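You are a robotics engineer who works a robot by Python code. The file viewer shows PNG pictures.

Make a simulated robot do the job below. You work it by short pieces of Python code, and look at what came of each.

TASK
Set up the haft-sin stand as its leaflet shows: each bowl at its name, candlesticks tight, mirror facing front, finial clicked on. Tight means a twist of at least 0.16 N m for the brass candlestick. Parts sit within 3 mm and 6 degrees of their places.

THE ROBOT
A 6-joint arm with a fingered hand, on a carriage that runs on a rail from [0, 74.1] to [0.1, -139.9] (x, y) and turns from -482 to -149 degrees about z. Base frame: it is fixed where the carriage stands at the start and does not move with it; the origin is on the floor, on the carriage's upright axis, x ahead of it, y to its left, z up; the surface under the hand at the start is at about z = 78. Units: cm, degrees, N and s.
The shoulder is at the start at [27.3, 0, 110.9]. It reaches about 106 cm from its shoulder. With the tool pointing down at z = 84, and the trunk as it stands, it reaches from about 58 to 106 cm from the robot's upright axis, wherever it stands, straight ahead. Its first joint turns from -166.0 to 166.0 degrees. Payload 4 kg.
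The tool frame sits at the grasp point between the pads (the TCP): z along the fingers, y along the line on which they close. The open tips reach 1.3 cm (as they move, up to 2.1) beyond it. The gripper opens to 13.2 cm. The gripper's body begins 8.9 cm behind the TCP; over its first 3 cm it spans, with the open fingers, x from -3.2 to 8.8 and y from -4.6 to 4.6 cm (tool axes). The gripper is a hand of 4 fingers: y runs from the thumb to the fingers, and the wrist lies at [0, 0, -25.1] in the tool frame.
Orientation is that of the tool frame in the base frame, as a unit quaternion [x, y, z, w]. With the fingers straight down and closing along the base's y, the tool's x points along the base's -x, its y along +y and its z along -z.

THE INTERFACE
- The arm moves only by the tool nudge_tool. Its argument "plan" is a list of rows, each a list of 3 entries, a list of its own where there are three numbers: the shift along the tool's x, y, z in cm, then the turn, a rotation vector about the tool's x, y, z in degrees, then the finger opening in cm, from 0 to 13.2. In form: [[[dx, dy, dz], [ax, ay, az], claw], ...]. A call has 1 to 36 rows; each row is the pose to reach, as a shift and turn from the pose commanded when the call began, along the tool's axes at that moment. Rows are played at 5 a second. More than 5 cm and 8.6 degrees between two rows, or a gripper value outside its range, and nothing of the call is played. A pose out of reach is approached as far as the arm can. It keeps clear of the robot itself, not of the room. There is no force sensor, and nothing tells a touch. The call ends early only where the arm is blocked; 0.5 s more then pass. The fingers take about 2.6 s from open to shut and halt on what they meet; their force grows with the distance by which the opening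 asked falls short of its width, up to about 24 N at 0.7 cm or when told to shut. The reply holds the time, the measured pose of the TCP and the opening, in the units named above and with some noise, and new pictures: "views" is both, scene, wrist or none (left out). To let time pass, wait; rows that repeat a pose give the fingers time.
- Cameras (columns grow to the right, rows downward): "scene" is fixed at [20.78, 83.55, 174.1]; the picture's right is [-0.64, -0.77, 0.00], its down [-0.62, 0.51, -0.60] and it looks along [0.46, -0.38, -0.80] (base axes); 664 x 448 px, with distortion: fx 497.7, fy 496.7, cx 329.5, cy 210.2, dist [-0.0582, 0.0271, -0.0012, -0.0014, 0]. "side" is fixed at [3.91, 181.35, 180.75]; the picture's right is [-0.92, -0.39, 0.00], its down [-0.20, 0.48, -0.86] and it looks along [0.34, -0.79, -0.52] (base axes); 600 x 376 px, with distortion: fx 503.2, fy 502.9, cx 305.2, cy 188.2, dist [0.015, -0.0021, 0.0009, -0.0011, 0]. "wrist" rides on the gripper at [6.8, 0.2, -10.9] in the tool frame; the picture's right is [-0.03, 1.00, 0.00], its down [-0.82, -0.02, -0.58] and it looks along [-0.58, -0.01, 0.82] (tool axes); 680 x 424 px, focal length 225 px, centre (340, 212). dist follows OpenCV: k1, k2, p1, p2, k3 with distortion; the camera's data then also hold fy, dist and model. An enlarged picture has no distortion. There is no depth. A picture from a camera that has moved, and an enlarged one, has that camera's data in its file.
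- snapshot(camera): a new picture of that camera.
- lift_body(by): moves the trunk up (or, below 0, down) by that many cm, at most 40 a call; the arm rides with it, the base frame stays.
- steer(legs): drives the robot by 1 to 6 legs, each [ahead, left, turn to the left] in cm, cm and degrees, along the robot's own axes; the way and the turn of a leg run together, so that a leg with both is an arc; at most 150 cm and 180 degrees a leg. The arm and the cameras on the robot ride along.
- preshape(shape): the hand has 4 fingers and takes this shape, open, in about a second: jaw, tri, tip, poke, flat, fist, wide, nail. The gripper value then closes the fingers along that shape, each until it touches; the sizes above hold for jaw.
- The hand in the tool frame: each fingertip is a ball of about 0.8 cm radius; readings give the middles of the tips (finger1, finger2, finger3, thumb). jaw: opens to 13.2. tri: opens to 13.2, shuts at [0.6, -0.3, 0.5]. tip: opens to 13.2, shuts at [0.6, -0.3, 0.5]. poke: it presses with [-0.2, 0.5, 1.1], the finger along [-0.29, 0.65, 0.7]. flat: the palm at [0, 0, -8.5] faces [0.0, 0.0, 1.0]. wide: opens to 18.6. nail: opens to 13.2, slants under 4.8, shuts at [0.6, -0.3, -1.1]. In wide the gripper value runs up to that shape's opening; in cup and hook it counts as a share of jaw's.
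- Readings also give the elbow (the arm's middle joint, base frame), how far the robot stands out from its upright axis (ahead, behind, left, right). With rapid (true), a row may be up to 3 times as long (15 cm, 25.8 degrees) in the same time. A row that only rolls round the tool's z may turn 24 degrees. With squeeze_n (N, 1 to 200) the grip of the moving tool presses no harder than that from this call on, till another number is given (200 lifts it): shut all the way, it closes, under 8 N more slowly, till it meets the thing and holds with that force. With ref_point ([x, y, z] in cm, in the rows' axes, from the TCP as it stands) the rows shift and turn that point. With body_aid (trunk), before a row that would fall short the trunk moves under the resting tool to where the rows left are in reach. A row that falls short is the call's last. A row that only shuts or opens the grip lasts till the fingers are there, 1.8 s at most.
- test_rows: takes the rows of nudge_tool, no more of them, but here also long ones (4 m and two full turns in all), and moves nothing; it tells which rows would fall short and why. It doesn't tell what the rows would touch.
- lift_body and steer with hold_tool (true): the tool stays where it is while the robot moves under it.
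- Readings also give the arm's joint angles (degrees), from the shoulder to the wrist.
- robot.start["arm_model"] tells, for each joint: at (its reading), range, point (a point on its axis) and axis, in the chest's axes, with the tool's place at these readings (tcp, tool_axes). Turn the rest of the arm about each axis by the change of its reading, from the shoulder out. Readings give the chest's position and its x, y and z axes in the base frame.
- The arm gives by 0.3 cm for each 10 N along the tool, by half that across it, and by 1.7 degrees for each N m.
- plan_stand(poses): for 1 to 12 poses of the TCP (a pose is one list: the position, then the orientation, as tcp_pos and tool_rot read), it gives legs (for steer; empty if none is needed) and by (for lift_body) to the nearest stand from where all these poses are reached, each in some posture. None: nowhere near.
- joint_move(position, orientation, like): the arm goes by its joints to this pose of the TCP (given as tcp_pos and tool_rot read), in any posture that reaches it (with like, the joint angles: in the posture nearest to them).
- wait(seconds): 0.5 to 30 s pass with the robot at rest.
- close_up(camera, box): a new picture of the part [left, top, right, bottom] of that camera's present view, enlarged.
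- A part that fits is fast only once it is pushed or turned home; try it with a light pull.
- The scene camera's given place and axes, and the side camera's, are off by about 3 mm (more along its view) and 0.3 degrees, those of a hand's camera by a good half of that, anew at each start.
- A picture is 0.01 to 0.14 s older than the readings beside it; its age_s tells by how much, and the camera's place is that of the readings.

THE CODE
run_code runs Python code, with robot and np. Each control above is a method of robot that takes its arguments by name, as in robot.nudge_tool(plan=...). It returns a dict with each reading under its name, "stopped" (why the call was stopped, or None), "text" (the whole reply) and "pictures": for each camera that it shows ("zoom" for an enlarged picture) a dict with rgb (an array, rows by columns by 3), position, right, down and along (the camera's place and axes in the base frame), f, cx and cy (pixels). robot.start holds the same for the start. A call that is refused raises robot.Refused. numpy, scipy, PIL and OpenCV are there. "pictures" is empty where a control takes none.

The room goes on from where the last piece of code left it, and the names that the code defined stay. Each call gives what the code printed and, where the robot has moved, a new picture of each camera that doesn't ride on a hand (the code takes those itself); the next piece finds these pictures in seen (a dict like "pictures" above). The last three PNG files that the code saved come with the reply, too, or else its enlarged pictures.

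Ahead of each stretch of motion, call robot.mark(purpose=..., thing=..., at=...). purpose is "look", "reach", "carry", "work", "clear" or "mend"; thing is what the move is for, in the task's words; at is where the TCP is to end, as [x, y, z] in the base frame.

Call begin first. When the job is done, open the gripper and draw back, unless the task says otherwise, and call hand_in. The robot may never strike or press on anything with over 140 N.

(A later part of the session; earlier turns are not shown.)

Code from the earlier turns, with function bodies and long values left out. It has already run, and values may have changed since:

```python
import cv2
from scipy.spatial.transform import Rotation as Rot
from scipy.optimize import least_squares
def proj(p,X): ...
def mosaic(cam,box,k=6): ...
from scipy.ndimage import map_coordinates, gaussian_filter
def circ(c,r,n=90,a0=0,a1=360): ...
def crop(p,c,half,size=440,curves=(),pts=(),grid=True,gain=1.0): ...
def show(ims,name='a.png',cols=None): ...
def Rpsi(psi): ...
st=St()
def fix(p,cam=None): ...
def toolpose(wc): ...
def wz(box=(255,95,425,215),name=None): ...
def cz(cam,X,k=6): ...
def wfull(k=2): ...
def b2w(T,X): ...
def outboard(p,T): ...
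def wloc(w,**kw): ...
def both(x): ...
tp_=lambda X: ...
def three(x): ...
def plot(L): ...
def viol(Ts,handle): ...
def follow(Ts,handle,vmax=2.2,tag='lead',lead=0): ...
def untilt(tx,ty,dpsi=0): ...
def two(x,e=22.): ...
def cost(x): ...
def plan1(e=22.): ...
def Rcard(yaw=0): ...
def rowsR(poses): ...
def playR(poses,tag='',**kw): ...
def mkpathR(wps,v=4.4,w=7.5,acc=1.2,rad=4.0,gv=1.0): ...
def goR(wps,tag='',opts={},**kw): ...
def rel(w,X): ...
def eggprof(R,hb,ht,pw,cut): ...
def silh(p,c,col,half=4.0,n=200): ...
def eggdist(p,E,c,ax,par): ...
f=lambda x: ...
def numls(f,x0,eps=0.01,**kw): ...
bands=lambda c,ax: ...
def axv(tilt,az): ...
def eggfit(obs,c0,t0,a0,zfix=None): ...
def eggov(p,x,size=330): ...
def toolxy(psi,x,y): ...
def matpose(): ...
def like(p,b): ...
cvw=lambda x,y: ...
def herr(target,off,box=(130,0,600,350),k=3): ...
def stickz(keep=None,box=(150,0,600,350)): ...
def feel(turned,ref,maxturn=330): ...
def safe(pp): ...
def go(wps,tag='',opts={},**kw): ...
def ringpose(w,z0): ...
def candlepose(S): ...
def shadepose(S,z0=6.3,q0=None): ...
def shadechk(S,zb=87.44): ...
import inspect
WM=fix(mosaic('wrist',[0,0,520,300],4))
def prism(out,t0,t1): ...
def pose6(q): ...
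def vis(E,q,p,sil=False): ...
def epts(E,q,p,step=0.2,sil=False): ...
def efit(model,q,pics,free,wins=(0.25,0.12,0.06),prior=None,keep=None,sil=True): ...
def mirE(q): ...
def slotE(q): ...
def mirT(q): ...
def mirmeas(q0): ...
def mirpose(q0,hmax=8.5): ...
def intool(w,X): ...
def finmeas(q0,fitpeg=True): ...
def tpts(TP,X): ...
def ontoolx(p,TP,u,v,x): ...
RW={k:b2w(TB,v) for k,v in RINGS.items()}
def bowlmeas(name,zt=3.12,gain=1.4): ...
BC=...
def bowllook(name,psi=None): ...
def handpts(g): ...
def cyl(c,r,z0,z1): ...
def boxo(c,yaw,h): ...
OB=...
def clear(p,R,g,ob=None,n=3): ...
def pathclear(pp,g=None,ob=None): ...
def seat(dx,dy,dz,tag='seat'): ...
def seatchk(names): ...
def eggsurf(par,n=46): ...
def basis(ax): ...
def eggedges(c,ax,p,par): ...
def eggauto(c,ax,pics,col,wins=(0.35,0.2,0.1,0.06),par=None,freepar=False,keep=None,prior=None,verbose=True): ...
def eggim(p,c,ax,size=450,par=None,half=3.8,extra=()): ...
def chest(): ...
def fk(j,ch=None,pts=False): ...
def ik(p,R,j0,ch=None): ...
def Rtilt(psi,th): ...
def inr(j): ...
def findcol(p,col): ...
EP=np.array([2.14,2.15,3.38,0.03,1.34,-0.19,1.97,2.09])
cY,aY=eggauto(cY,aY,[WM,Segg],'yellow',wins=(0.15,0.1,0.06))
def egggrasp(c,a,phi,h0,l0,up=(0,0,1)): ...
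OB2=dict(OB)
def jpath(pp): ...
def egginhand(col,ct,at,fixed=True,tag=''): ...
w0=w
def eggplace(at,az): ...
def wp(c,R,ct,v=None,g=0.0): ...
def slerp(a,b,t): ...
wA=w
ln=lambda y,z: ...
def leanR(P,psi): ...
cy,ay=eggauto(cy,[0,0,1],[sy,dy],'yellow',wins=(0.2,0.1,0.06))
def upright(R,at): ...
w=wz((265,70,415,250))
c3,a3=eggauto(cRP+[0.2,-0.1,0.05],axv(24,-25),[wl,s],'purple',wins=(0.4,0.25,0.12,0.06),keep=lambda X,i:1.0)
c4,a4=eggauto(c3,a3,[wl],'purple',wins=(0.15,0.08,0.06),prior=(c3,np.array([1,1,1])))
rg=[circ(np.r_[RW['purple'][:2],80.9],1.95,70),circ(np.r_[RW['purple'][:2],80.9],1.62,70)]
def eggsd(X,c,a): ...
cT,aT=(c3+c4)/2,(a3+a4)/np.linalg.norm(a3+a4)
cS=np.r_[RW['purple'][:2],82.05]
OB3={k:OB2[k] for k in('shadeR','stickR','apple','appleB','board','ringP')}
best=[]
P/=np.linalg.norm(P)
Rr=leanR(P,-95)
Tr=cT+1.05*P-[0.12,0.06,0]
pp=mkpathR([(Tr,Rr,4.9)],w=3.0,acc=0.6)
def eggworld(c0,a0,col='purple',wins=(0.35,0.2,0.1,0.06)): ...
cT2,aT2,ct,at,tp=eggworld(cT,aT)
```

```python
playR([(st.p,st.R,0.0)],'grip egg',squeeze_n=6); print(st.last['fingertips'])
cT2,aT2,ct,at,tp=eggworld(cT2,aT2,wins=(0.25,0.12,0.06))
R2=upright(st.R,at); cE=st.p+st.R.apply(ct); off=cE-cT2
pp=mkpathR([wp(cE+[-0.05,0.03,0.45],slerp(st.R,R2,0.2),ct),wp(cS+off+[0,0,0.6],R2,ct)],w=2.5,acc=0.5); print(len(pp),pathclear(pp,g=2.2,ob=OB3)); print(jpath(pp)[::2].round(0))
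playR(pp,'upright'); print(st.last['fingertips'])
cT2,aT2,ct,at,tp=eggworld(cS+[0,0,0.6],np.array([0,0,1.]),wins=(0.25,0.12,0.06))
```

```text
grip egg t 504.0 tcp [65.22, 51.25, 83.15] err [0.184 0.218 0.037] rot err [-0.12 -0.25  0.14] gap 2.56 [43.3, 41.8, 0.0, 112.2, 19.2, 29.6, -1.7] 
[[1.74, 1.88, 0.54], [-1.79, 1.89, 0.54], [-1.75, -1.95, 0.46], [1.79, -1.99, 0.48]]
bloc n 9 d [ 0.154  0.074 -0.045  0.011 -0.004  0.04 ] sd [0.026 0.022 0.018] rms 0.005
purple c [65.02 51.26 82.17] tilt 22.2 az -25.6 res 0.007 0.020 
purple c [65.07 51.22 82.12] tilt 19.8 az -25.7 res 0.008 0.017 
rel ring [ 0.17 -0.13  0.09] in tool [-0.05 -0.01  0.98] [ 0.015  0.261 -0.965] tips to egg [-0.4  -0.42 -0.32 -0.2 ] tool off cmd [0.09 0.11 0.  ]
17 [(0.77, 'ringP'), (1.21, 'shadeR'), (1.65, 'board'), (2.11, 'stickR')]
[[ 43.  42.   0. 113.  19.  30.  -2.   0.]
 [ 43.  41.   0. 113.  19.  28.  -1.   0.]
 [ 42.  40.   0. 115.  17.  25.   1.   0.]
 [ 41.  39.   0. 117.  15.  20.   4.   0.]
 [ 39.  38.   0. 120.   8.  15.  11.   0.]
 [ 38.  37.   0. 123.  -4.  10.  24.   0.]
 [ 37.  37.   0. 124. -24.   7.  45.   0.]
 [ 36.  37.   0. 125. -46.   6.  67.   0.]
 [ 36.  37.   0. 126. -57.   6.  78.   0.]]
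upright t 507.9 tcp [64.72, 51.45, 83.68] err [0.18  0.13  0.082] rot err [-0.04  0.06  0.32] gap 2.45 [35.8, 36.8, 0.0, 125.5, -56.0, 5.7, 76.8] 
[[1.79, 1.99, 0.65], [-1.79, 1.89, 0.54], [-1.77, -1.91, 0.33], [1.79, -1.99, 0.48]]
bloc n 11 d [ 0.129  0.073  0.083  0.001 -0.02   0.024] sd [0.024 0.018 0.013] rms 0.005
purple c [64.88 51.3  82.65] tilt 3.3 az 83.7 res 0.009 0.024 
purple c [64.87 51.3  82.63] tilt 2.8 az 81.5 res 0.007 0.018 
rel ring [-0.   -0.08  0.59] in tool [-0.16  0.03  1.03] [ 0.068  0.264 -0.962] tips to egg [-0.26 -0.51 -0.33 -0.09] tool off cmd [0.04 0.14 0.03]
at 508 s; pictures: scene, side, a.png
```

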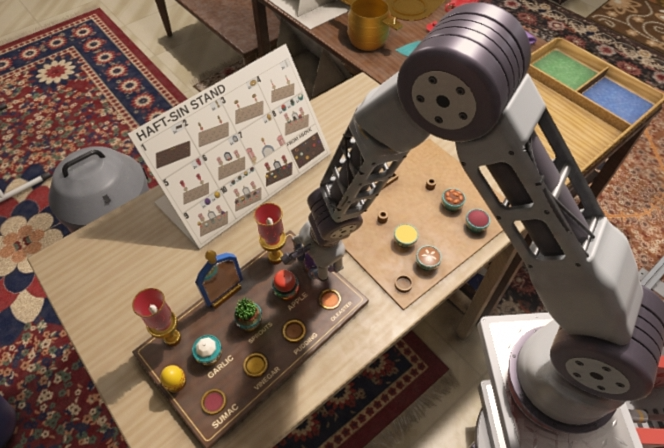

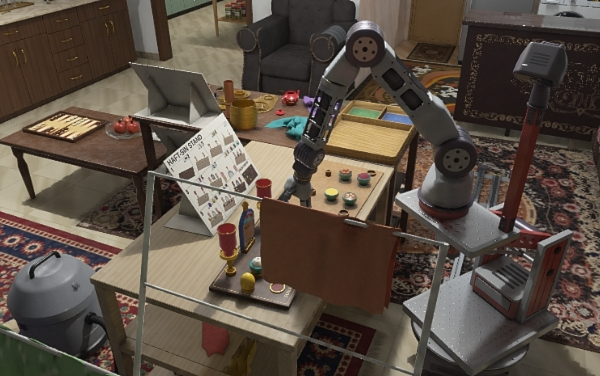

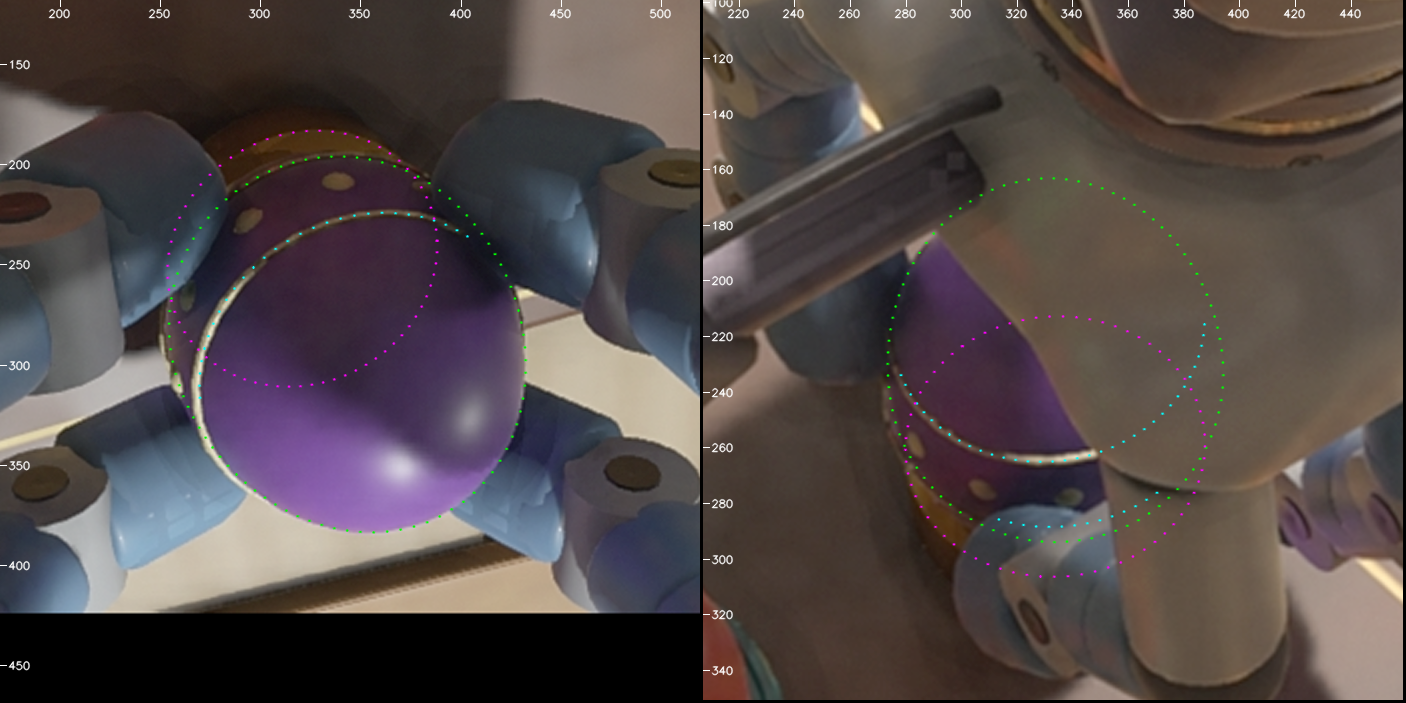

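```python
wNow=fix(mosaic('wrist',[285,140,400,245],6)); wlNow=like(wNow,wloc(wfull(2))); sNow=cz('scene',cS+[0,0,1])
out=[]
for p_,c0,a0,col in((wA,[62.2,87.2,82.2],[0,0,1],'yellow'),(w0,[81.89,27.24,80.99],axv(104,-96),'yellow'),(WM,cY,aY,'yellow'),(w,cT,aT,'purple'),(wlNow,cT2,aT2,'purple')):
    c,a,par=eggauto(c0,a0,[p_],col,wins=(0.25,0.12,0.06,0.04),freepar=True,prior=(np.array(c0),np.array([.3,.3,.3])))
    out.append(eggim(p_,c,a,600,par=par,half=3.2))
show(out,'a.png',cols=3)
```

```text
bloc n 11 d [ 0.129  0.073  0.083  0.001 -0.02   0.024] sd [0.024 0.018 0.013] rms 0.005
yellow c [62.2  87.19 82.55] tilt 1.0 az 165.3 res 0.002 0.009 [ 2.14  2.15  2.97  0.03  0.99 -0.51  1.96  2.1 ]
yellow c [81.89 27.24 80.99] tilt 103.4 az -96.2 res 0.001 0.008 [ 2.15  2.16  3.38  0.03  1.36 -0.14  1.98  2.04]
yellow c [81.79 27.32 79.95] tilt 106.0 az -95.2 res 0.008 0.023 [ 2.16  2.17  3.37  0.03  1.38 -0.11  1.98  2.11]
purple c [64.95 51.17 82.08] tilt 15.4 az -24.9 res 0.006 0.015 [ 2.17  2.18  3.46  0.03  1.58 -0.01  2.01  2.18]
purple c [64.86 51.27 82.65] tilt 5.1 az 89.8 res 0.004 0.009 [ 2.16  2.17  3.42  0.03  1.59 -0.24  2.03  2.09]
at 508 s; pictures: a.png
```

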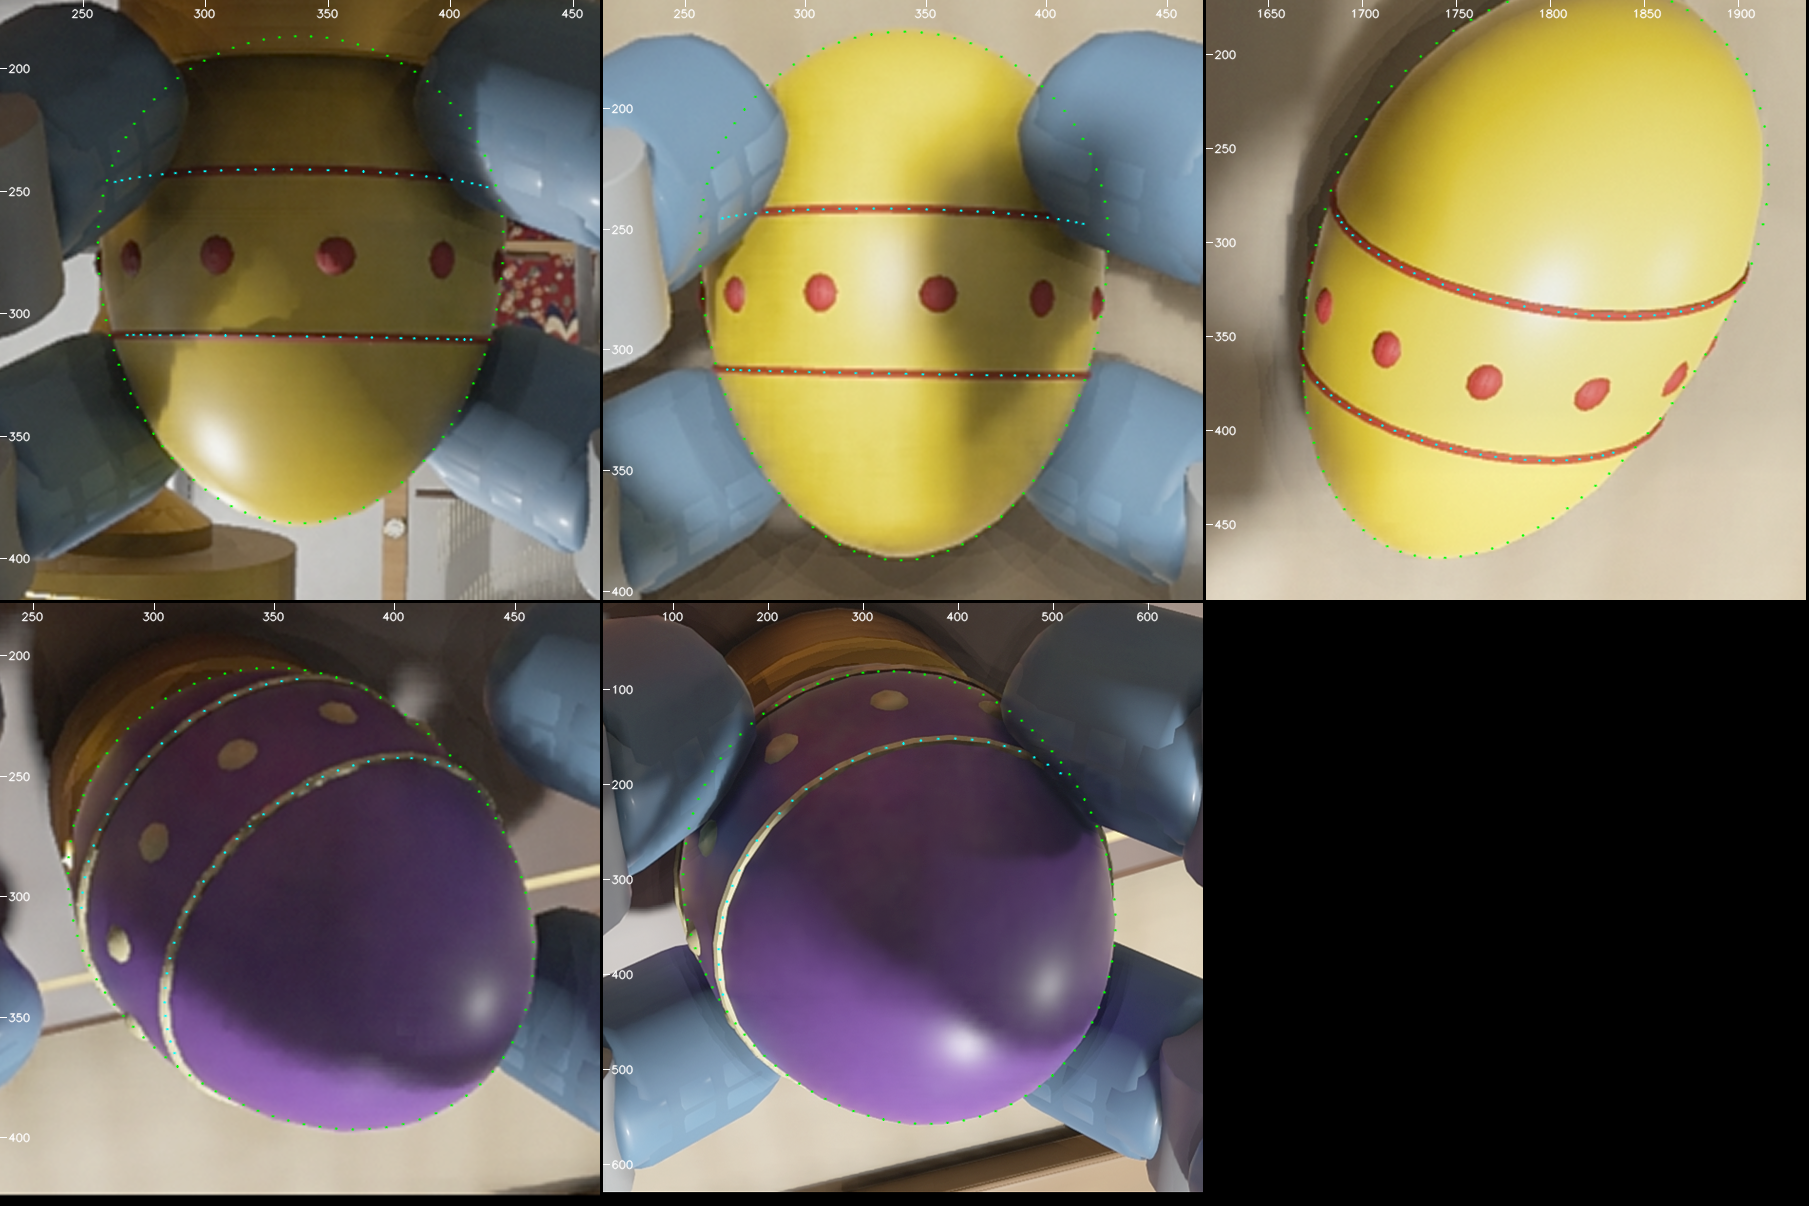

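```python
def bandpts(p,c,a,col,par,thr=0.12,win=0.12):
    B=basis(a); cam=B.T@(np.array(p['position'])-c); h,r=eggsurf(par,721); k=np.gradient(r)/np.gradient(h); out=[]
    for hb,rb in((par[4],par[6]),(par[5],par[7])):
        t=np.linspace(0,2*np.pi,120,endpoint=False); Q=np.c_[rb*np.cos(t),rb*np.sin(t),hb+0*t]; N=np.c_[np.cos(t),np.sin(t),-np.interp(hb,h,k)+0*t]; N/=np.linalg.norm(N,axis=1)[:,None]
        v=cam-Q; v/=np.linalg.norm(v,axis=1)[:,None]; m=(v*N).sum(1)>thr
        if m.sum()<3: out.append(np.zeros((0,2))); continue
        X=Q[m]@B.T+c; uv=proj(p,X); tt=proj(p,X+0.01*np.c_[-np.sin(t),np.cos(t),0*t][m]@B.T)-uv; tt/=np.linalg.norm(tt,axis=1)[:,None]; n=np.c_[-tt[:,1],tt[:,0]]
        sc=p['f']/((X-p['position'])@p['along']); off=np.linspace(-1,1,121)*(win+0.15); G=uv[:,None,:]+n[:,None,:]*(off[None,:]*sc[:,None])[...,None]
        F=cv2.remap(p['rgb'],G[...,0].astype(np.float32),G[...,1].astype(np.float32),cv2.INTER_CUBIC).astype(np.float32)+8; L=np.log(F)
        f_=(L[...,0]-L[...,1]) if col=='yellow' else (L[...,1]-0.8*L[...,2])
        do=off[1]-off[0]; g=-gaussian_filter(f_,(0,max(0.035,1.0/np.median(sc))/do),order=(0,2))*(np.abs(off)<=win); kk=g.argmax(1); gm=g.max(1)
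        ok=(gm>0.45*np.percentile(gm,75))&(np.abs(off[kk])<win*0.9); out.append(G[np.arange(len(kk)),kk][ok])
    return out
def dotc(p,uv,col,rad):
    u,v=uv
    for it in range(3):
        x0,y0=int(round(u-rad)),int(round(v-rad)); n=int(2*rad)+1; F=p['rgb'][y0:y0+n,x0:x0+n].astype(float)+8; L=np.log(F)
        f_=(L[...,0]-L[...,1]) if col=='yellow' else (L[...,1]-0.8*L[...,2]); yy,xx=np.mgrid[y0:y0+n,x0:x0+n]; m=np.hypot(xx-u,yy-v)<rad
        lo,hi=np.percentile(f_[m],20),np.percentile(f_[m],92); wgt=np.clip((f_-lo)/(hi-lo)*3-1,0,1)*m; u,v=(xx*wgt).sum()/wgt.sum(),(yy*wgt).sum()/wgt.sum()
    return np.array([u,v])
def ringres(p,bands,dots,c,a,ph,sh):
    """c: centre of the dot ring; sh=(r1,r2,h1,h2), dot radius 2.06"""
    B=basis(a); sc=p['f']/((c-p['position'])@p['along']); o=[]; t=np.linspace(0,2*np.pi,361)
    for pts,r,h in zip(bands,sh[:2],sh[2:]):
        if len(pts)==0: continue
        X=np.c_[r*np.cos(t),r*np.sin(t),h+0*t]@B.T+c; front=((X-c-a*h)@(p['position']-c))>-0.55*r*np.linalg.norm(np.cross(a,p['position']-c)); q=proj(p,X)
        D=np.linalg.norm(pts[:,None]-q[None,:-1],axis=2)+1e4*(~front[:-1]); k=D.argmin(1); e=q[k+1]-q[k]; e/=np.linalg.norm(e,axis=1)[:,None]; dd=pts-q[k]; o+=list((e[:,0]*dd[:,1]-e[:,1]*dd[:,0])/sc)
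    if len(dots):
        t=np.radians(ph+30*np.arange(12)); X=np.c_[2.06*np.cos(t),2.06*np.sin(t),0*t]@B.T+c; q=proj(p,X)+1e4*(((X-c)@(p['position']-c))<-0.3*2*np.linalg.norm(np.cross(a,p['position']-c)))[:,None]
        for d_ in dots: k=np.linalg.norm(q-d_,axis=1).argmin(); o+=list((q[k]-d_)/sc*2)
    return np.array(o)
def ringfit(sets,sh,freesh=False,verbose=True):
    """sets: list of (views, c, a); views: list of (p,bands,dots)"""
    x0=[];B0=[]
    for views,c,a in sets:
        ph=min(range(0,30,2),key=lambda ph:sum(np.abs(ringres(p,[[],[]],d_,c,a,ph,sh)).sum() for p,b,d_ in views)); x0+=[*c,0,0,ph]; B0.append(basis(a))
    ax=lambda x,i:Rot.from_rotvec(B0[i][:,0]*x[6*i+3]+B0[i][:,1]*x[6*i+4],degrees=True).apply(B0[i][:,2])
    def f(x):
        s_=x[-4:] if freesh else sh
        return np.concatenate([ringres(p,b,d_,x[6*i:6*i+3],ax(x,i),x[6*i+5],s_) for i,(views,_,_) in enumerate(sets) for p,b,d_ in views])
    x0=np.r_[x0,sh] if freesh else np.array(x0)
    s=least_squares(f,x0,loss='soft_l1',f_scale=0.015,x_scale=np.r_[[1,1,1,25,25,25]*len(sets),[1]*4*freesh],diff_step=None); x=s.x
    cov=np.linalg.pinv(s.jac.T@s.jac)*np.mean(s.fun**2); out=[]
    for i in range(len(sets)):
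        a=ax(x,i); out.append((x[6*i:6*i+3],a))
        if verbose: print(' c',x[6*i:6*i+3].round(2),'tilt %.1f az %.0f'%(np.degrees(np.arccos(a[2])),np.degrees(np.arctan2(a[1],a[0]))),'sd',np.sqrt(np.diag(cov))[6*i+3:6*i+5].round(2))
    if verbose: print('rms %.4f'%np.sqrt(np.mean(s.fun**2)),x[-4:].round(3) if freesh else '')
    return out,(x[-4:] if freesh else sh)
def view(p,c,a,col,dots,rad,par=None,thr=0.12):
    return (p,bandpts(p,c,a,col,EP if par is None else par,thr),[dotc(p,d_,col,rad) for d_ in dots])
sets=[]
for pics,c0,a0,col in (([(w0,[(271,277),(306.5,276),(355.5,276.5),(398.5,278.5)],11)],[81.89,27.24,80.99],axv(104,-96),'yellow'),
    ([(wA,[(270,277),(305,276),(353,276),(397,278)],11)],[62.2,87.2,82.2],[0,0,1],'yellow'),
    ([(WM,[(1713,357),(1765,374),(1822,381)],15)],cY,aY,'yellow'),
    ([(w,[(376,224),(335,241),(299.5,278),(285,320)],11)],cT,aT,'purple')):
    c,a=eggauto(c0,a0,[p_[0] for p_ in pics],col,wins=(0.25,0.12,0.06),verbose=False)
    sets.append(([view(p_,c,a,col,dd,rad) for p_,dd,rad in pics],c+0.55*a,a))
out,SH=ringfit(sets,np.array([1.96,2.07,0.76,-0.76]),True)
vN=view(wlNow,cT2,aT2,'purple',[(327,111),(213,161),(137,254)],24,thr=-0.05)
print([len(b) for b in vN[1]])
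out,_=ringfit([([vN],cT2+0.55*aT2,aT2)],SH)
def ringim(v,c,a,size=700):
    B=basis(a); p=v[0]
    return crop(p,c,3.0*p['f']/((c-p['position'])@p['along']),size,curves=[np.vstack([circ([0,0,h],r,60)@B.T+c for r,h in zip(SH[:2],SH[2:])]),np.vstack(v[1])],pts=v[2],gain=1.4)
show([ringim(vN,*out[0]),crop(sNow,cS+[0,0,1.2],85,700,gain=1.5)],'a.png')
```

```text
c [81.82 26.58 81.04] tilt 103.4 az -96 sd [0.08 0.04]
 c [61.88 87.25 82.81] tilt 0.9 az 171 sd [0.05 0.06]
 c [81.55 26.77 80.26] tilt 106.2 az -95 sd [0.09 0.09]
 c [65.02 51.28 83.06] tilt 18.6 az -31 sd [0.14 0.13]
rms 0.0056 [ 1.944  2.084  0.721 -0.745]
[57, 24]
 c [64.77 51.6  83.65] tilt 1.3 az 48 sd [1.07 1.77]
rms 0.0480
at 508 s; pictures: a.png
```

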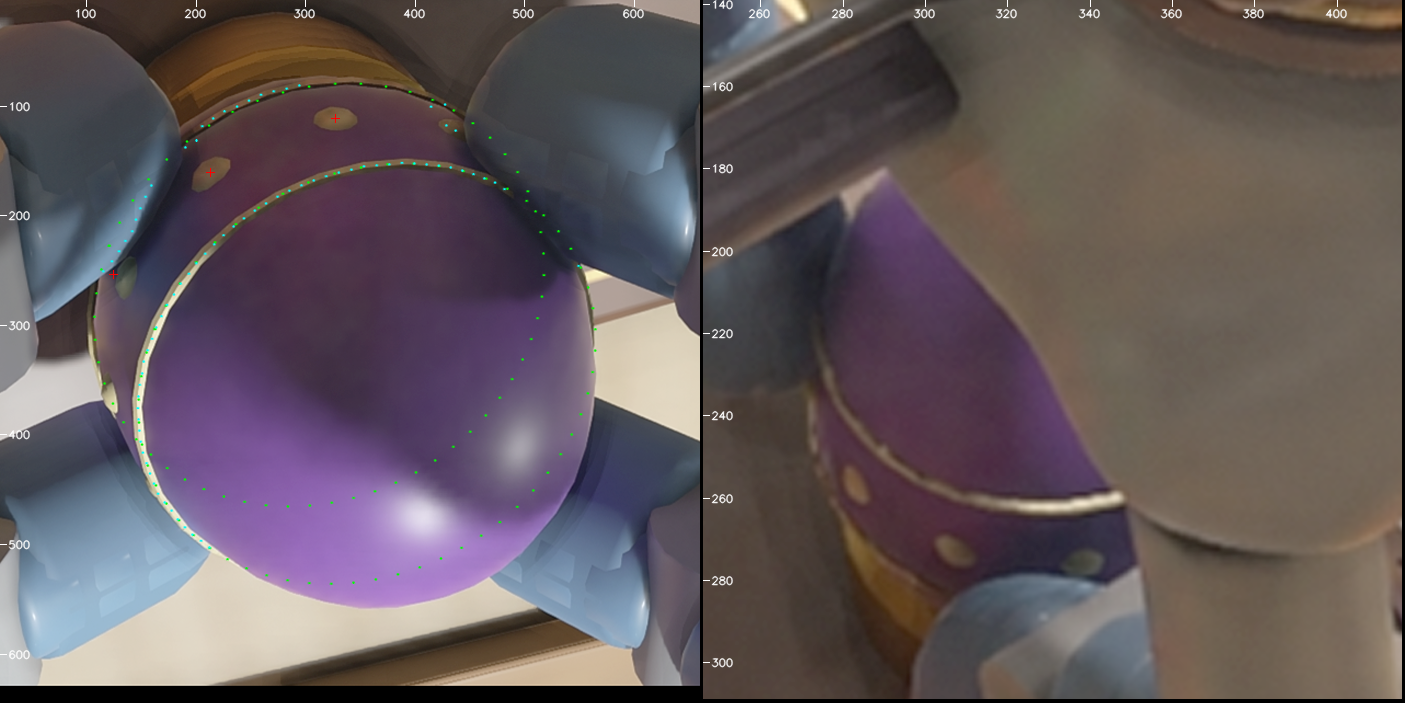

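```python
exec(inspect.getsource(ringres).replace('2.06*np','RD*np')); RD=2.06*1.025; SH=SH*1.025
lb=vN[1][1]; lb=lb[(lb[:,1]<112)&(lb[:,0]>215)&(lb[:,0]<400)]; ub=vN[1][0]; ub=ub[(ub[:,1]<470)&(ub[:,0]<470)]
vN2=(wlNow,[ub,lb],[vN[2][0],vN[2][1],np.array([136.,257]),np.array([121.,367])])
vS=view(sNow,cT2,aT2,'purple',[(283,257),(307,273),(338.5,276)],7); ub=vS[1][0]; ub=ub[(ub[:,0]<345)&(ub[:,1]>228)]; vS=(sNow,[ub,np.zeros((0,2))],vS[2])
o1,_=ringfit([([vN2],cT2+0.55*aT2,aT2)],SH)
o2,_=ringfit([([vN2,vS],cT2+0.55*aT2,aT2)],SH)
o3,_=ringfit([([vS],*o2[0])],SH)
show([ringim(vN2,*o2[0]),ringim(vS,*o2[0])],'a.png')
```

```text
c [64.81 51.47 83.4 ] tilt 2.0 az 5 sd [0.21 0.22]
rms 0.0089 
 c [64.81 51.44 83.31] tilt 2.3 az 5 sd [0.96 0.93]
rms 0.0410 
 c [61.08 53.87 90.52] tilt 10.0 az -9 sd [3.72 2.38]
rms 0.0376
at 508 s; pictures: a.png
```

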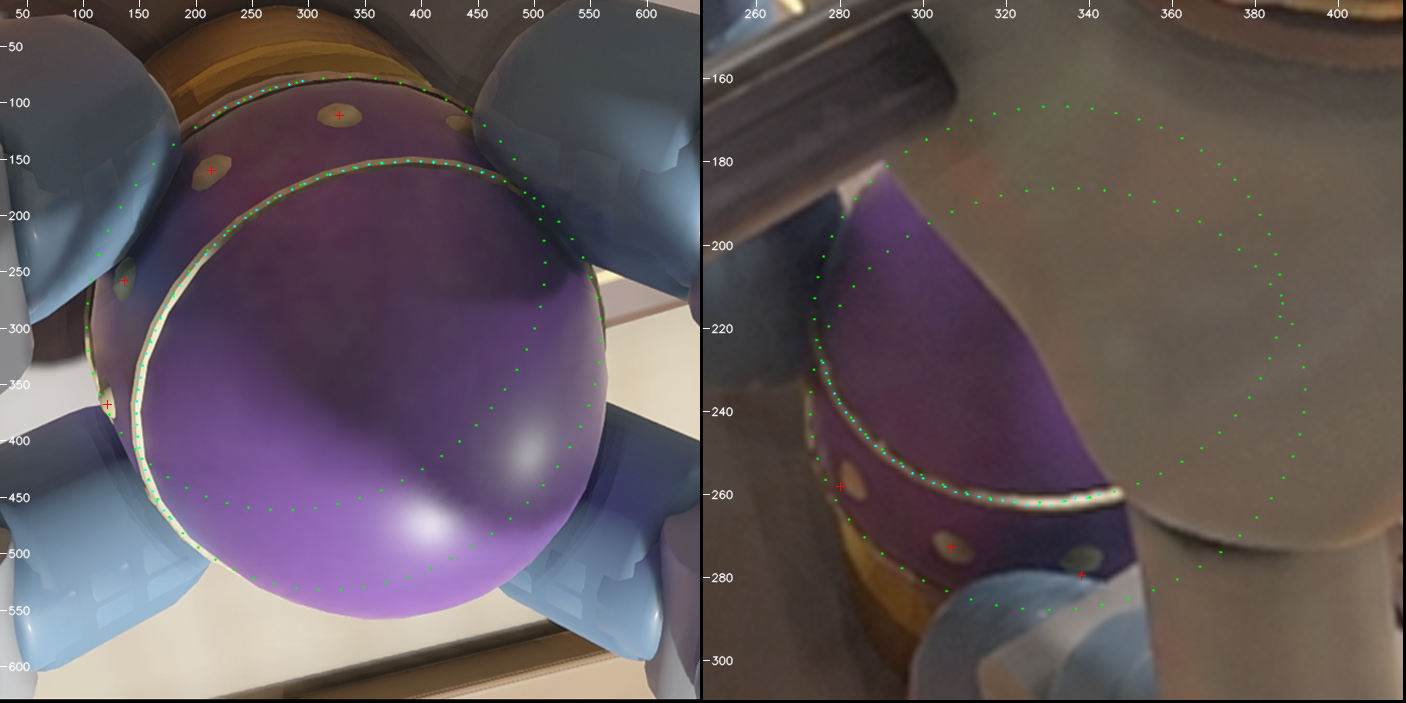

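```python
vS=(sNow,vS[1],[np.array(x) for x in((283.2,256.8),(307.2,272.8),(338.6,275.8))])
o2,_=ringfit([([vN2,vS],*o1[0])],SH)
cN,aN=o2[0]; print('sphere centre rel seat',(cN-0.6*aN-cS).round(2))
# yellow egg, for the seat height in this model
sy=cz('scene',cy); 
o4,_=ringfit([(sets[1][0],sets[1][1],sets[1][2])],SH)
```

```text
c [64.81 51.43 83.29] tilt 2.5 az 6 sd [0.33 0.34]
rms 0.0156 
sphere centre rel seat [-0.09  0.05  0.64]
 c [62.21 87.2  82.79] tilt 0.8 az 168 sd [0.04 0.05]
rms 0.0057
at 508 s; pictures: 1462_zoom.png
```

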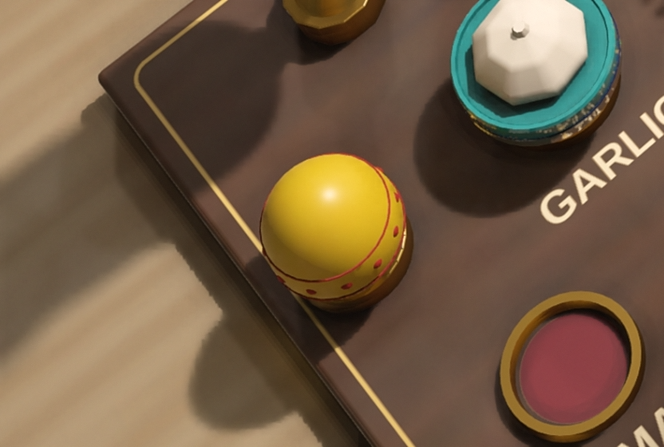

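```python
a=axv(2.2,15); v=np.cross(a,[0,0,1]); dR=Rot.from_rotvec(v/np.linalg.norm(v)*2.2,degrees=True)
cE=st.p+st.R.apply(ct); R0_=st.R; R1_=dR*R0_
pp=[wp(cE+np.array([0.04,0.0,0])*min(1,2*t)-[0,0,dz],slerp(R0_,R1_,min(1,1.5*t)),ct) for t,dz in zip(np.linspace(0,1,9)[1:],(0.03,0.1,0.18,0.28,0.38,0.48,0.55,0.6))]
J=jpath(pp); print(J.round(0),pathclear(pp,g=2.3,ob=OB3)); assert np.abs(np.diff(J[:,:7],axis=0)).max()<10
playR(pp,'seat egg'); print(st.last['fingertips'])
def purplenow(prev,c0,a0):
    wN=like(fix(mosaic('wrist',[285,140,400,245],6)),wloc(wfull(2))); sN=cz('scene',cS+[0,0,1])
    c,a=eggauto(c0,a0,[wN,sN],'purple',wins=(0.25,0.12,0.06)); tp,tR=toolpose(wN)
    print('rel seat',(c-cS).round(2),'in tool',intool(wN,c).round(3),tR.inv().apply(a).round(3))
    show([crop(prev,(340,320),300,620,gain=1.4),crop(wN,(340,320),300,620,gain=1.4),eggim(sN,c,a,620,extra=rg[:1],half=3.2)],'a.png')
    return wN,sN,c,a
wN,sN,c5,a5=purplenow(wlNow,cS,np.array([0,0,1.]))
for d_ in vN[2][:2]: print(d_.round(1),dotc(wN,d_,'purple',24).round(1))
```

```text
[[  36.   37.    0.  126.  -63.    5.   84.    0.]
 [  36.   37.    0.  126.  -71.    5.   92.    0.]
 [  36.   37.    0.  127.  -79.    5.  100.    0.]
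 [  36.   37.    0.  127.  -88.    5.  110.    0.]
 [  36.   37.    0.  127.  -98.    5.  119.    0.]
 [  36.   37.    0.  127. -102.    5.  123.    0.]
 [  36.   37.    0.  127. -103.    5.  124.    0.]
 [  36.   37.    0.  127. -104.    5.  125.    0.]] [(0.42, 'ringP'), (1.29, 'board'), (1.69, 'shadeR'), (2.65, 'appleB')]
seat egg t 510.0 tcp [64.67, 51.29, 82.93] err [ 0.126 -0.02  -0.058] rot err [-0.17  0.21  0.13] gap 2.44 [35.8, 37.6, 0.0, 126.6, -95.9, 4.9, 116.9] 
[[1.8, 1.88, 0.49], [-1.79, 1.89, 0.54], [-1.77, -1.91, 0.33], [1.83, -1.95, 0.48]]
bloc n 10 d [ 0.069  0.062 -0.009  0.002 -0.021  0.003] sd [0.023 0.018 0.014] rms 0.004
purple c [64.99 51.22 82.06] tilt 2.9 az 113.9 res 0.010 0.029 
rel seat [ 0.11 -0.15  0.01] in tool [-0.174  0.062  0.981] [ 0.069  0.268 -0.961]
[326.7 110.9] [329.2 113.5]
[212.9 160. ] [215.5 163.5]
at 510 s; pictures: scene, side, a.png
```

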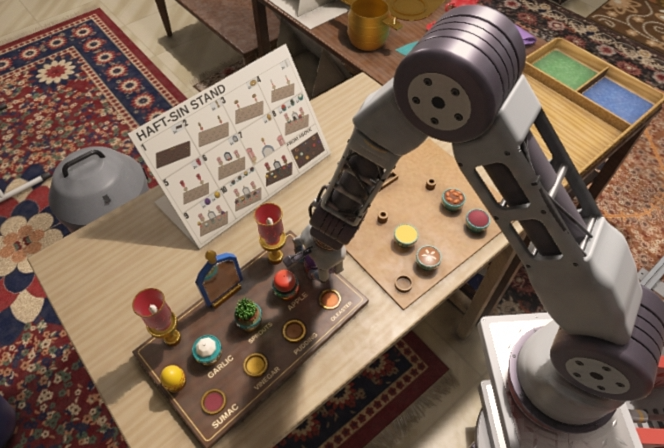

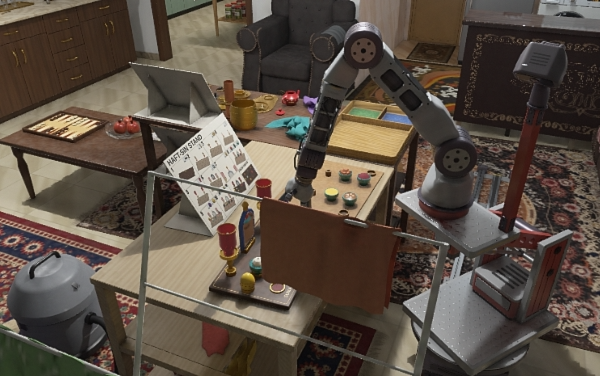

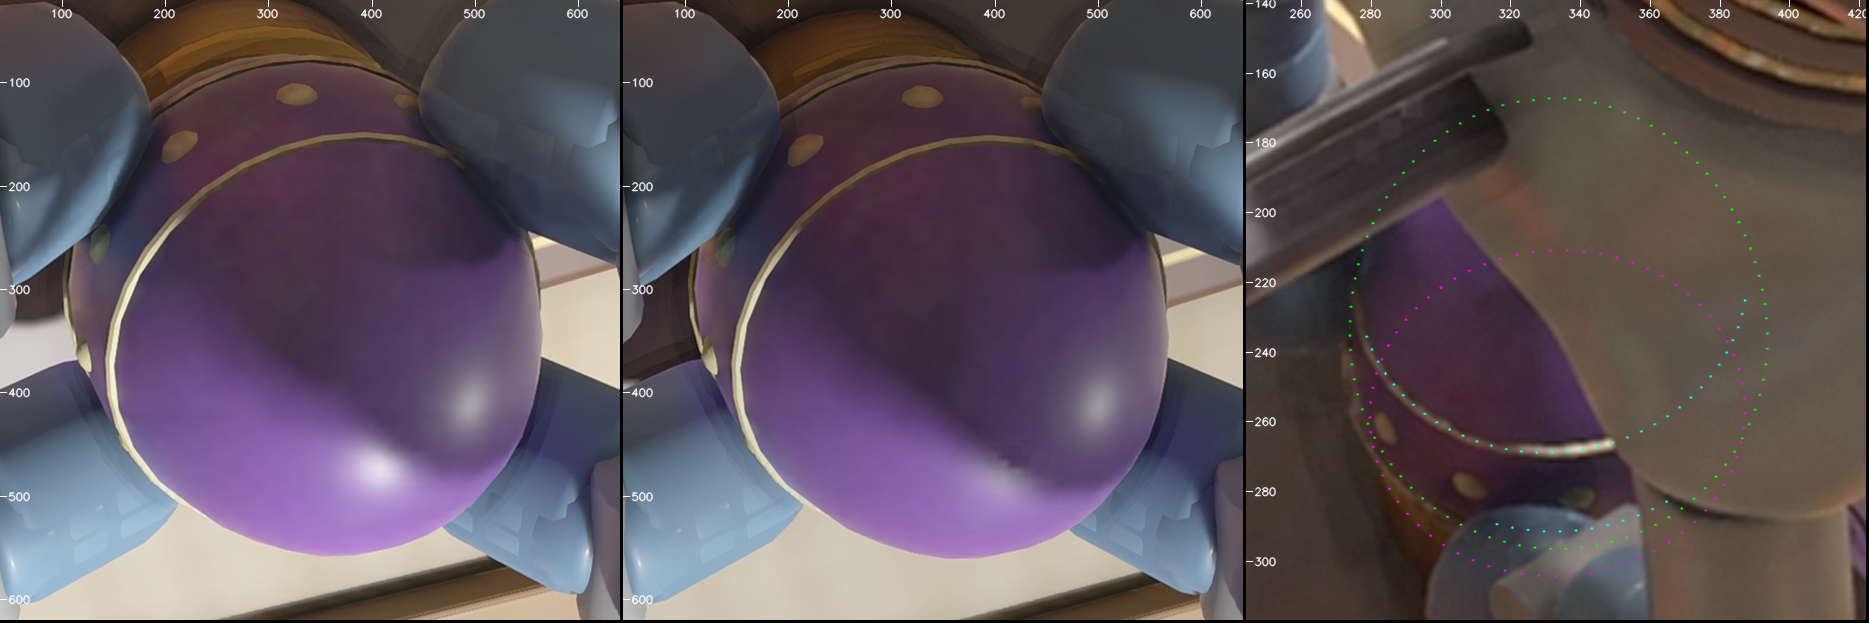

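```python
robot.mark(purpose='clear',thing='purple egg',at=[st.p[0],st.p[1],90])
playR([(st.p,st.R,4.6)],'open'); print(st.last['fingertips'])
wN2,sN2,c6,a6=purplenow(wN,c5,a5)
```

```text
open t 511.4 tcp [64.66, 51.32, 82.91] err [ 0.116  0.01  -0.078] rot err [-0.14  0.37 -0.03] gap 4.7 [35.8, 37.6, 0.0, 126.6, -95.8, 4.9, 116.9] 
[[1.81, 3.1, 0.49], [-1.76, 3.18, 0.51], [-1.76, -3.17, 0.52], [1.92, -3.03, 0.52]]
bloc n 9 d [ 0.066  0.059 -0.012  0.004 -0.018  0.007] sd [0.023 0.019 0.014] rms 0.004
purple c [64.93 51.31 82.05] tilt 1.3 az 27.4 res 0.009 0.023 
rel seat [ 0.05 -0.07  0.  ] in tool [-0.12   0.02   0.952] [ 0.036  0.309 -0.95 ]
at 511 s; pictures: scene, side, a.png
```

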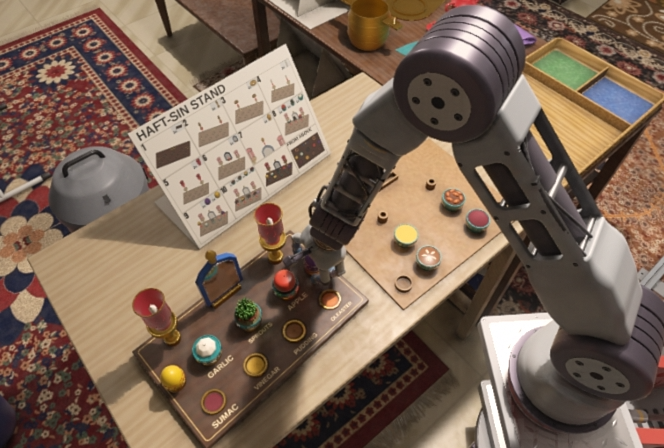

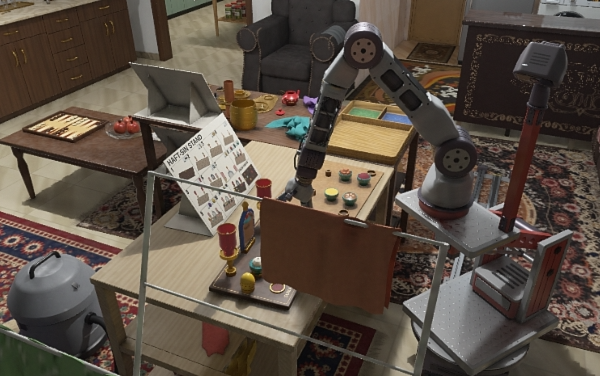

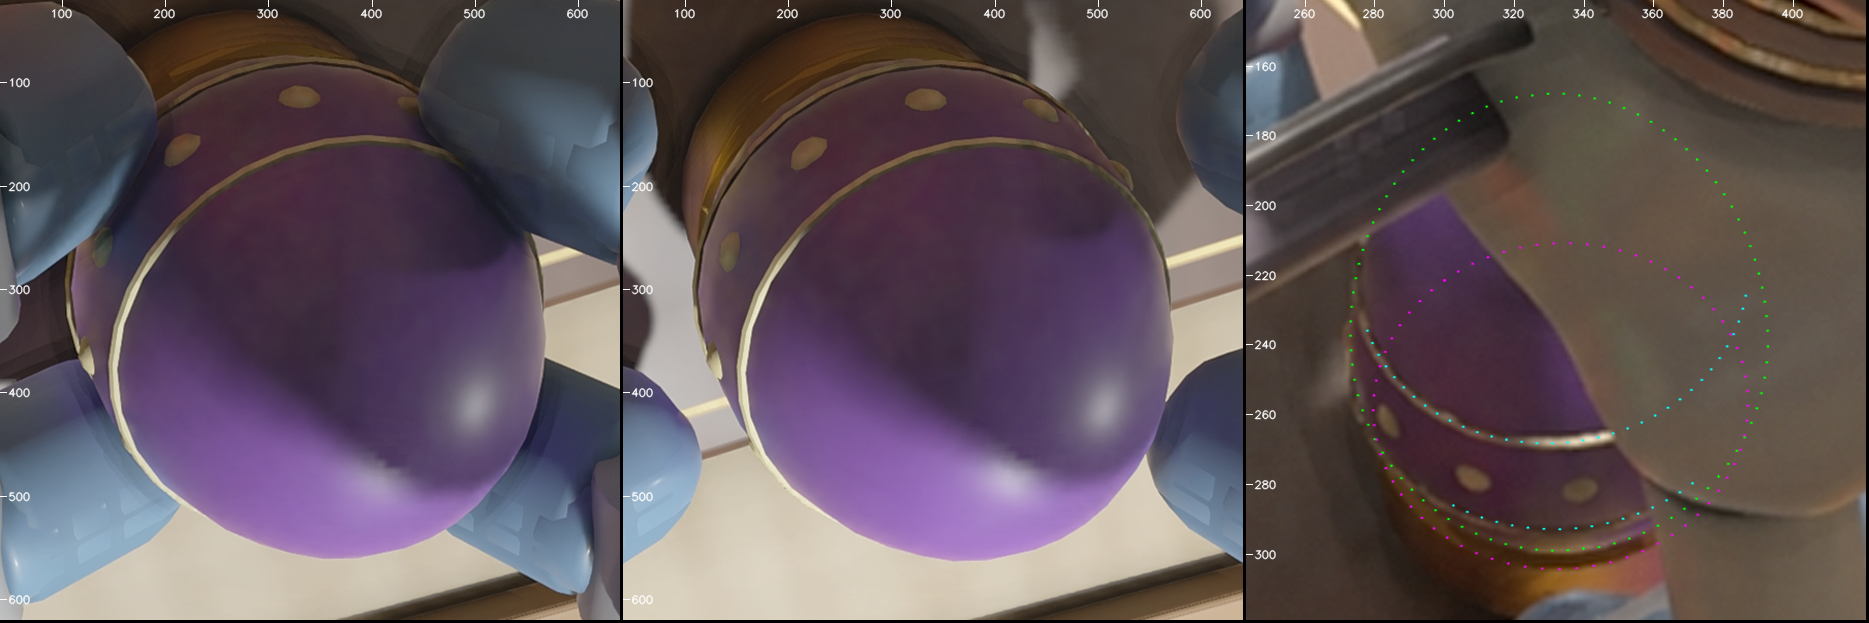

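```python
OB['eggP']=cyl(RW['purple'],2.15,80,85.6)
b=np.array(BC['sumac'])-[0.08,0.05]; p=st.p.copy(); R0_=st.R
wps=[(p+[-0.3,0,6.5],slerp(R0_,Rpsi(-95),0.35),5.0,1.8),([59,36,91.5],Rpsi(-52),5.7),([b[0],b[1],89.5],Rpsi(0),5.7),([b[0],b[1],82.0],Rpsi(0),5.7,2.0)]
pp=mkpathR(wps,rad=[1.5,6,3],w=8.0); J=jpath(pp); print(len(pp),J[:8].round(0),np.abs(np.diff(J[:,:7],axis=0)).max(0).round(1))
print(pathclear(pp,ob={k:OB[k] for k in('shadeR','stickR','apple','appleB')}))
print([round(float((eggsd(R.apply(handpts(g)[:84,:3])+p_+[0.1,0,0],c6,a6)-handpts(g)[:84,3]).min()),2) for p_,R,g in pp[:9]])
print(robot.test_rows(plan=rowsR(pp))['text'])
```

```text
20 [[ 36.  36.   0. 127. -77.   5.  98.   0.]
 [ 36.  34.   0. 126. -36.   7.  57.   0.]
 [ 36.  32.   0. 125. -19.  11.  40.   0.]
 [ 37.  30.   0. 124. -10.  16.  29.   0.]
 [ 40.  28.   0. 125.  -5.  18.  16.   0.]
 [ 44.  27.   0. 126.  -1.  19.   1.   0.]
 [ 47.  26.   0. 126.   2.  22. -13.   0.]
 [ 51.  26.   0. 127.   2.  24. -24.   0.]] [ 5.   3.3  0.   1.3 41.1  4.7 41.3]
[(1.31, 'shadeR'), (2.23, 'stickR'), (2.95, 'appleB'), (3.33, 'apple')]
[0.66, 1.17, 2.15, 3.56, 3.91, 4.49, 5.94, 7.92, 10.21]
every row is in reach
fingertips at the last pose, as now bent (base frame): [[48.0, 18.5, 81.5], [51.6, 18.5, 81.5], [51.6, 12.3, 81.5], [47.9, 12.4, 81.5]]
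at 511 s; pictures: scene, side
```

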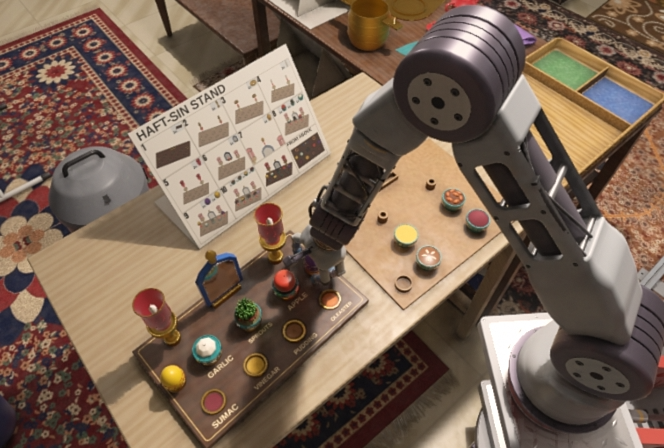

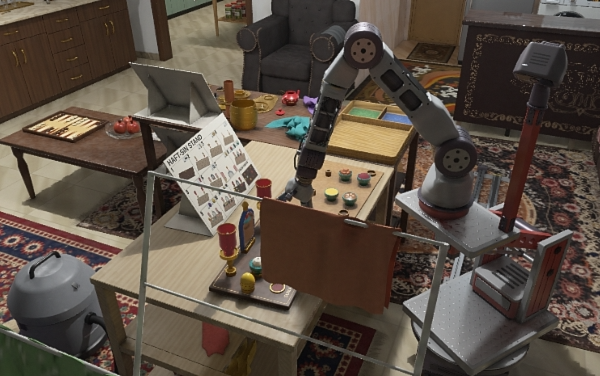

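```python
wps=[(p+[-0.1,0,2.6],R0_,4.9,0.55),(p+[-0.3,0,7],slerp(R0_,Rpsi(-95),0.3),5.1,1.6),([59,36,91.5],Rpsi(-52),5.7),([b[0],b[1],89.5],Rpsi(0),5.7),([b[0],b[1],82.0],Rpsi(0),5.7,2.0)]
pp=mkpathR(wps,rad=[1.0,1.5,6,3],w=8.0); J=jpath(pp); mx=np.abs(np.diff(J[:,:7],axis=0)).max(0); print(len(pp),mx.round(1)); assert mx.max()<16
assert robot.test_rows(plan=rowsR(pp))['text'].startswith('every row')
robot.mark(purpose='reach',thing='sumac bowl',at=[b[0],b[1],81.9])
playR(pp,'to sumac'); st.psi=0.0; st.R=Rpsi(0)
c,w=bowllook('sumac')
sp_=cz('scene',cS); 
c7,a7=eggauto(c6,a6,[sp_],'purple',wins=(0.15,0.08,0.06),prior=(c6,np.array([1,1,.03])))
show([eggim(sp_,c7,a7,600,extra=rg[:1])],'b.png')
```

```text
23 [ 5.   3.3  0.   1.3 26.1  4.8 26.2]
Traceback (most recent call last):
  File "code211", line 2, in <module>
    pp=mkpathR(wps,rad=[1.0,1.5,6,3],w=8.0); J=jpath(pp); mx=np.abs(np.diff(J[:,:7],axis=0)).max(0); print(len(pp),mx.round(1)); assert mx.max()<16
                                                                                                                                        ^^^^^^^^^^^
AssertionError
at 511 s; pictures: none, as the robot has not moved
```

```python
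wps=[(p+[-0.1,0,2.0],R0_,4.9,0.33),(p+[-0.2,0,4.0],R0_,5.0,0.8),(p+[-0.3,0,7.5],slerp(R0_,Rpsi(-95),0.25),5.1,1.6),([59,36,91.5],Rpsi(-52),5.7),([b[0],b[1],89.5],Rpsi(0),5.7),([b[0],b[1],82.0],Rpsi(0),5.7,2.0)]
pp=mkpathR(wps,rad=[0.6,0.6,1.5,6,3],w=8.0); J=jpath(pp); mx=np.abs(np.diff(J[:,:7],axis=0)).max(0); print(len(pp),mx.round(1),J[:12,4].round(0)); assert mx.max()<18
assert robot.test_rows(plan=rowsR(pp))['text'].startswith('every row')
robot.mark(purpose='reach',thing='sumac bowl',at=[b[0],b[1],81.9])
playR(pp,'to sumac'); st.psi=0.0; st.R=Rpsi(0)
c,w=bowllook('sumac')
sp_=cz('scene',cS); 
c7,a7=eggauto(c6,a6,[sp_],'purple',wins=(0.15,0.08,0.06),prior=(c6,np.array([1,1,.03])))
show([eggim(sp_,c7,a7,600,extra=rg[:1])],'b.png')
```

```text
27 [ 4.9  3.2  0.   1.4 21.3  4.4 21.4] [-99. -95. -90. -86. -81. -74. -65. -56. -34. -18.  -9.  -4.]
Traceback (most recent call last):
  File "code212", line 2, in <module>
    pp=mkpathR(wps,rad=[0.6,0.6,1.5,6,3],w=8.0); J=jpath(pp); mx=np.abs(np.diff(J[:,:7],axis=0)).max(0); print(len(pp),mx.round(1),J[:12,4].round(0)); assert mx.max()<18
                                                                                                                                                              ^^^^^^^^^^^
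AssertionError
at 511 s; pictures: none, as the robot has not moved
```

```python
assert robot.test_rows(plan=rowsR(pp))['text'].startswith('every row')
robot.mark(purpose='reach',thing='sumac bowl',at=[b[0],b[1],81.9])
playR(pp,'to sumac'); st.psi=0.0; st.R=Rpsi(0)
c,w=bowllook('sumac')
sp_=cz('scene',cS); 
c7,a7=eggauto(c6,a6,[sp_],'purple',wins=(0.15,0.08,0.06),prior=(c6,np.array([1,1,.03])))
show([eggim(sp_,c7,a7,600,extra=rg[:1])],'b.png')
```

```text
to sumac t 517.3 tcp [49.86, 15.39, 82.01] err [0.22 0.03 0.01] rot err [-0.11 -0.34  0.  ] gap 5.72 [87.7, 36.1, 0.0, 131.0, 0.3, 12.7, -124.6] 
rim [49.67 15.36 82.06] 2.53 0.01 in tool [-0.01 -0.03 -0.14]
purple c [64.89 51.35 82.05] tilt 1.9 az -30.9 res 0.009 0.017
at 517 s; pictures: scene, side, a.png, b.png
```

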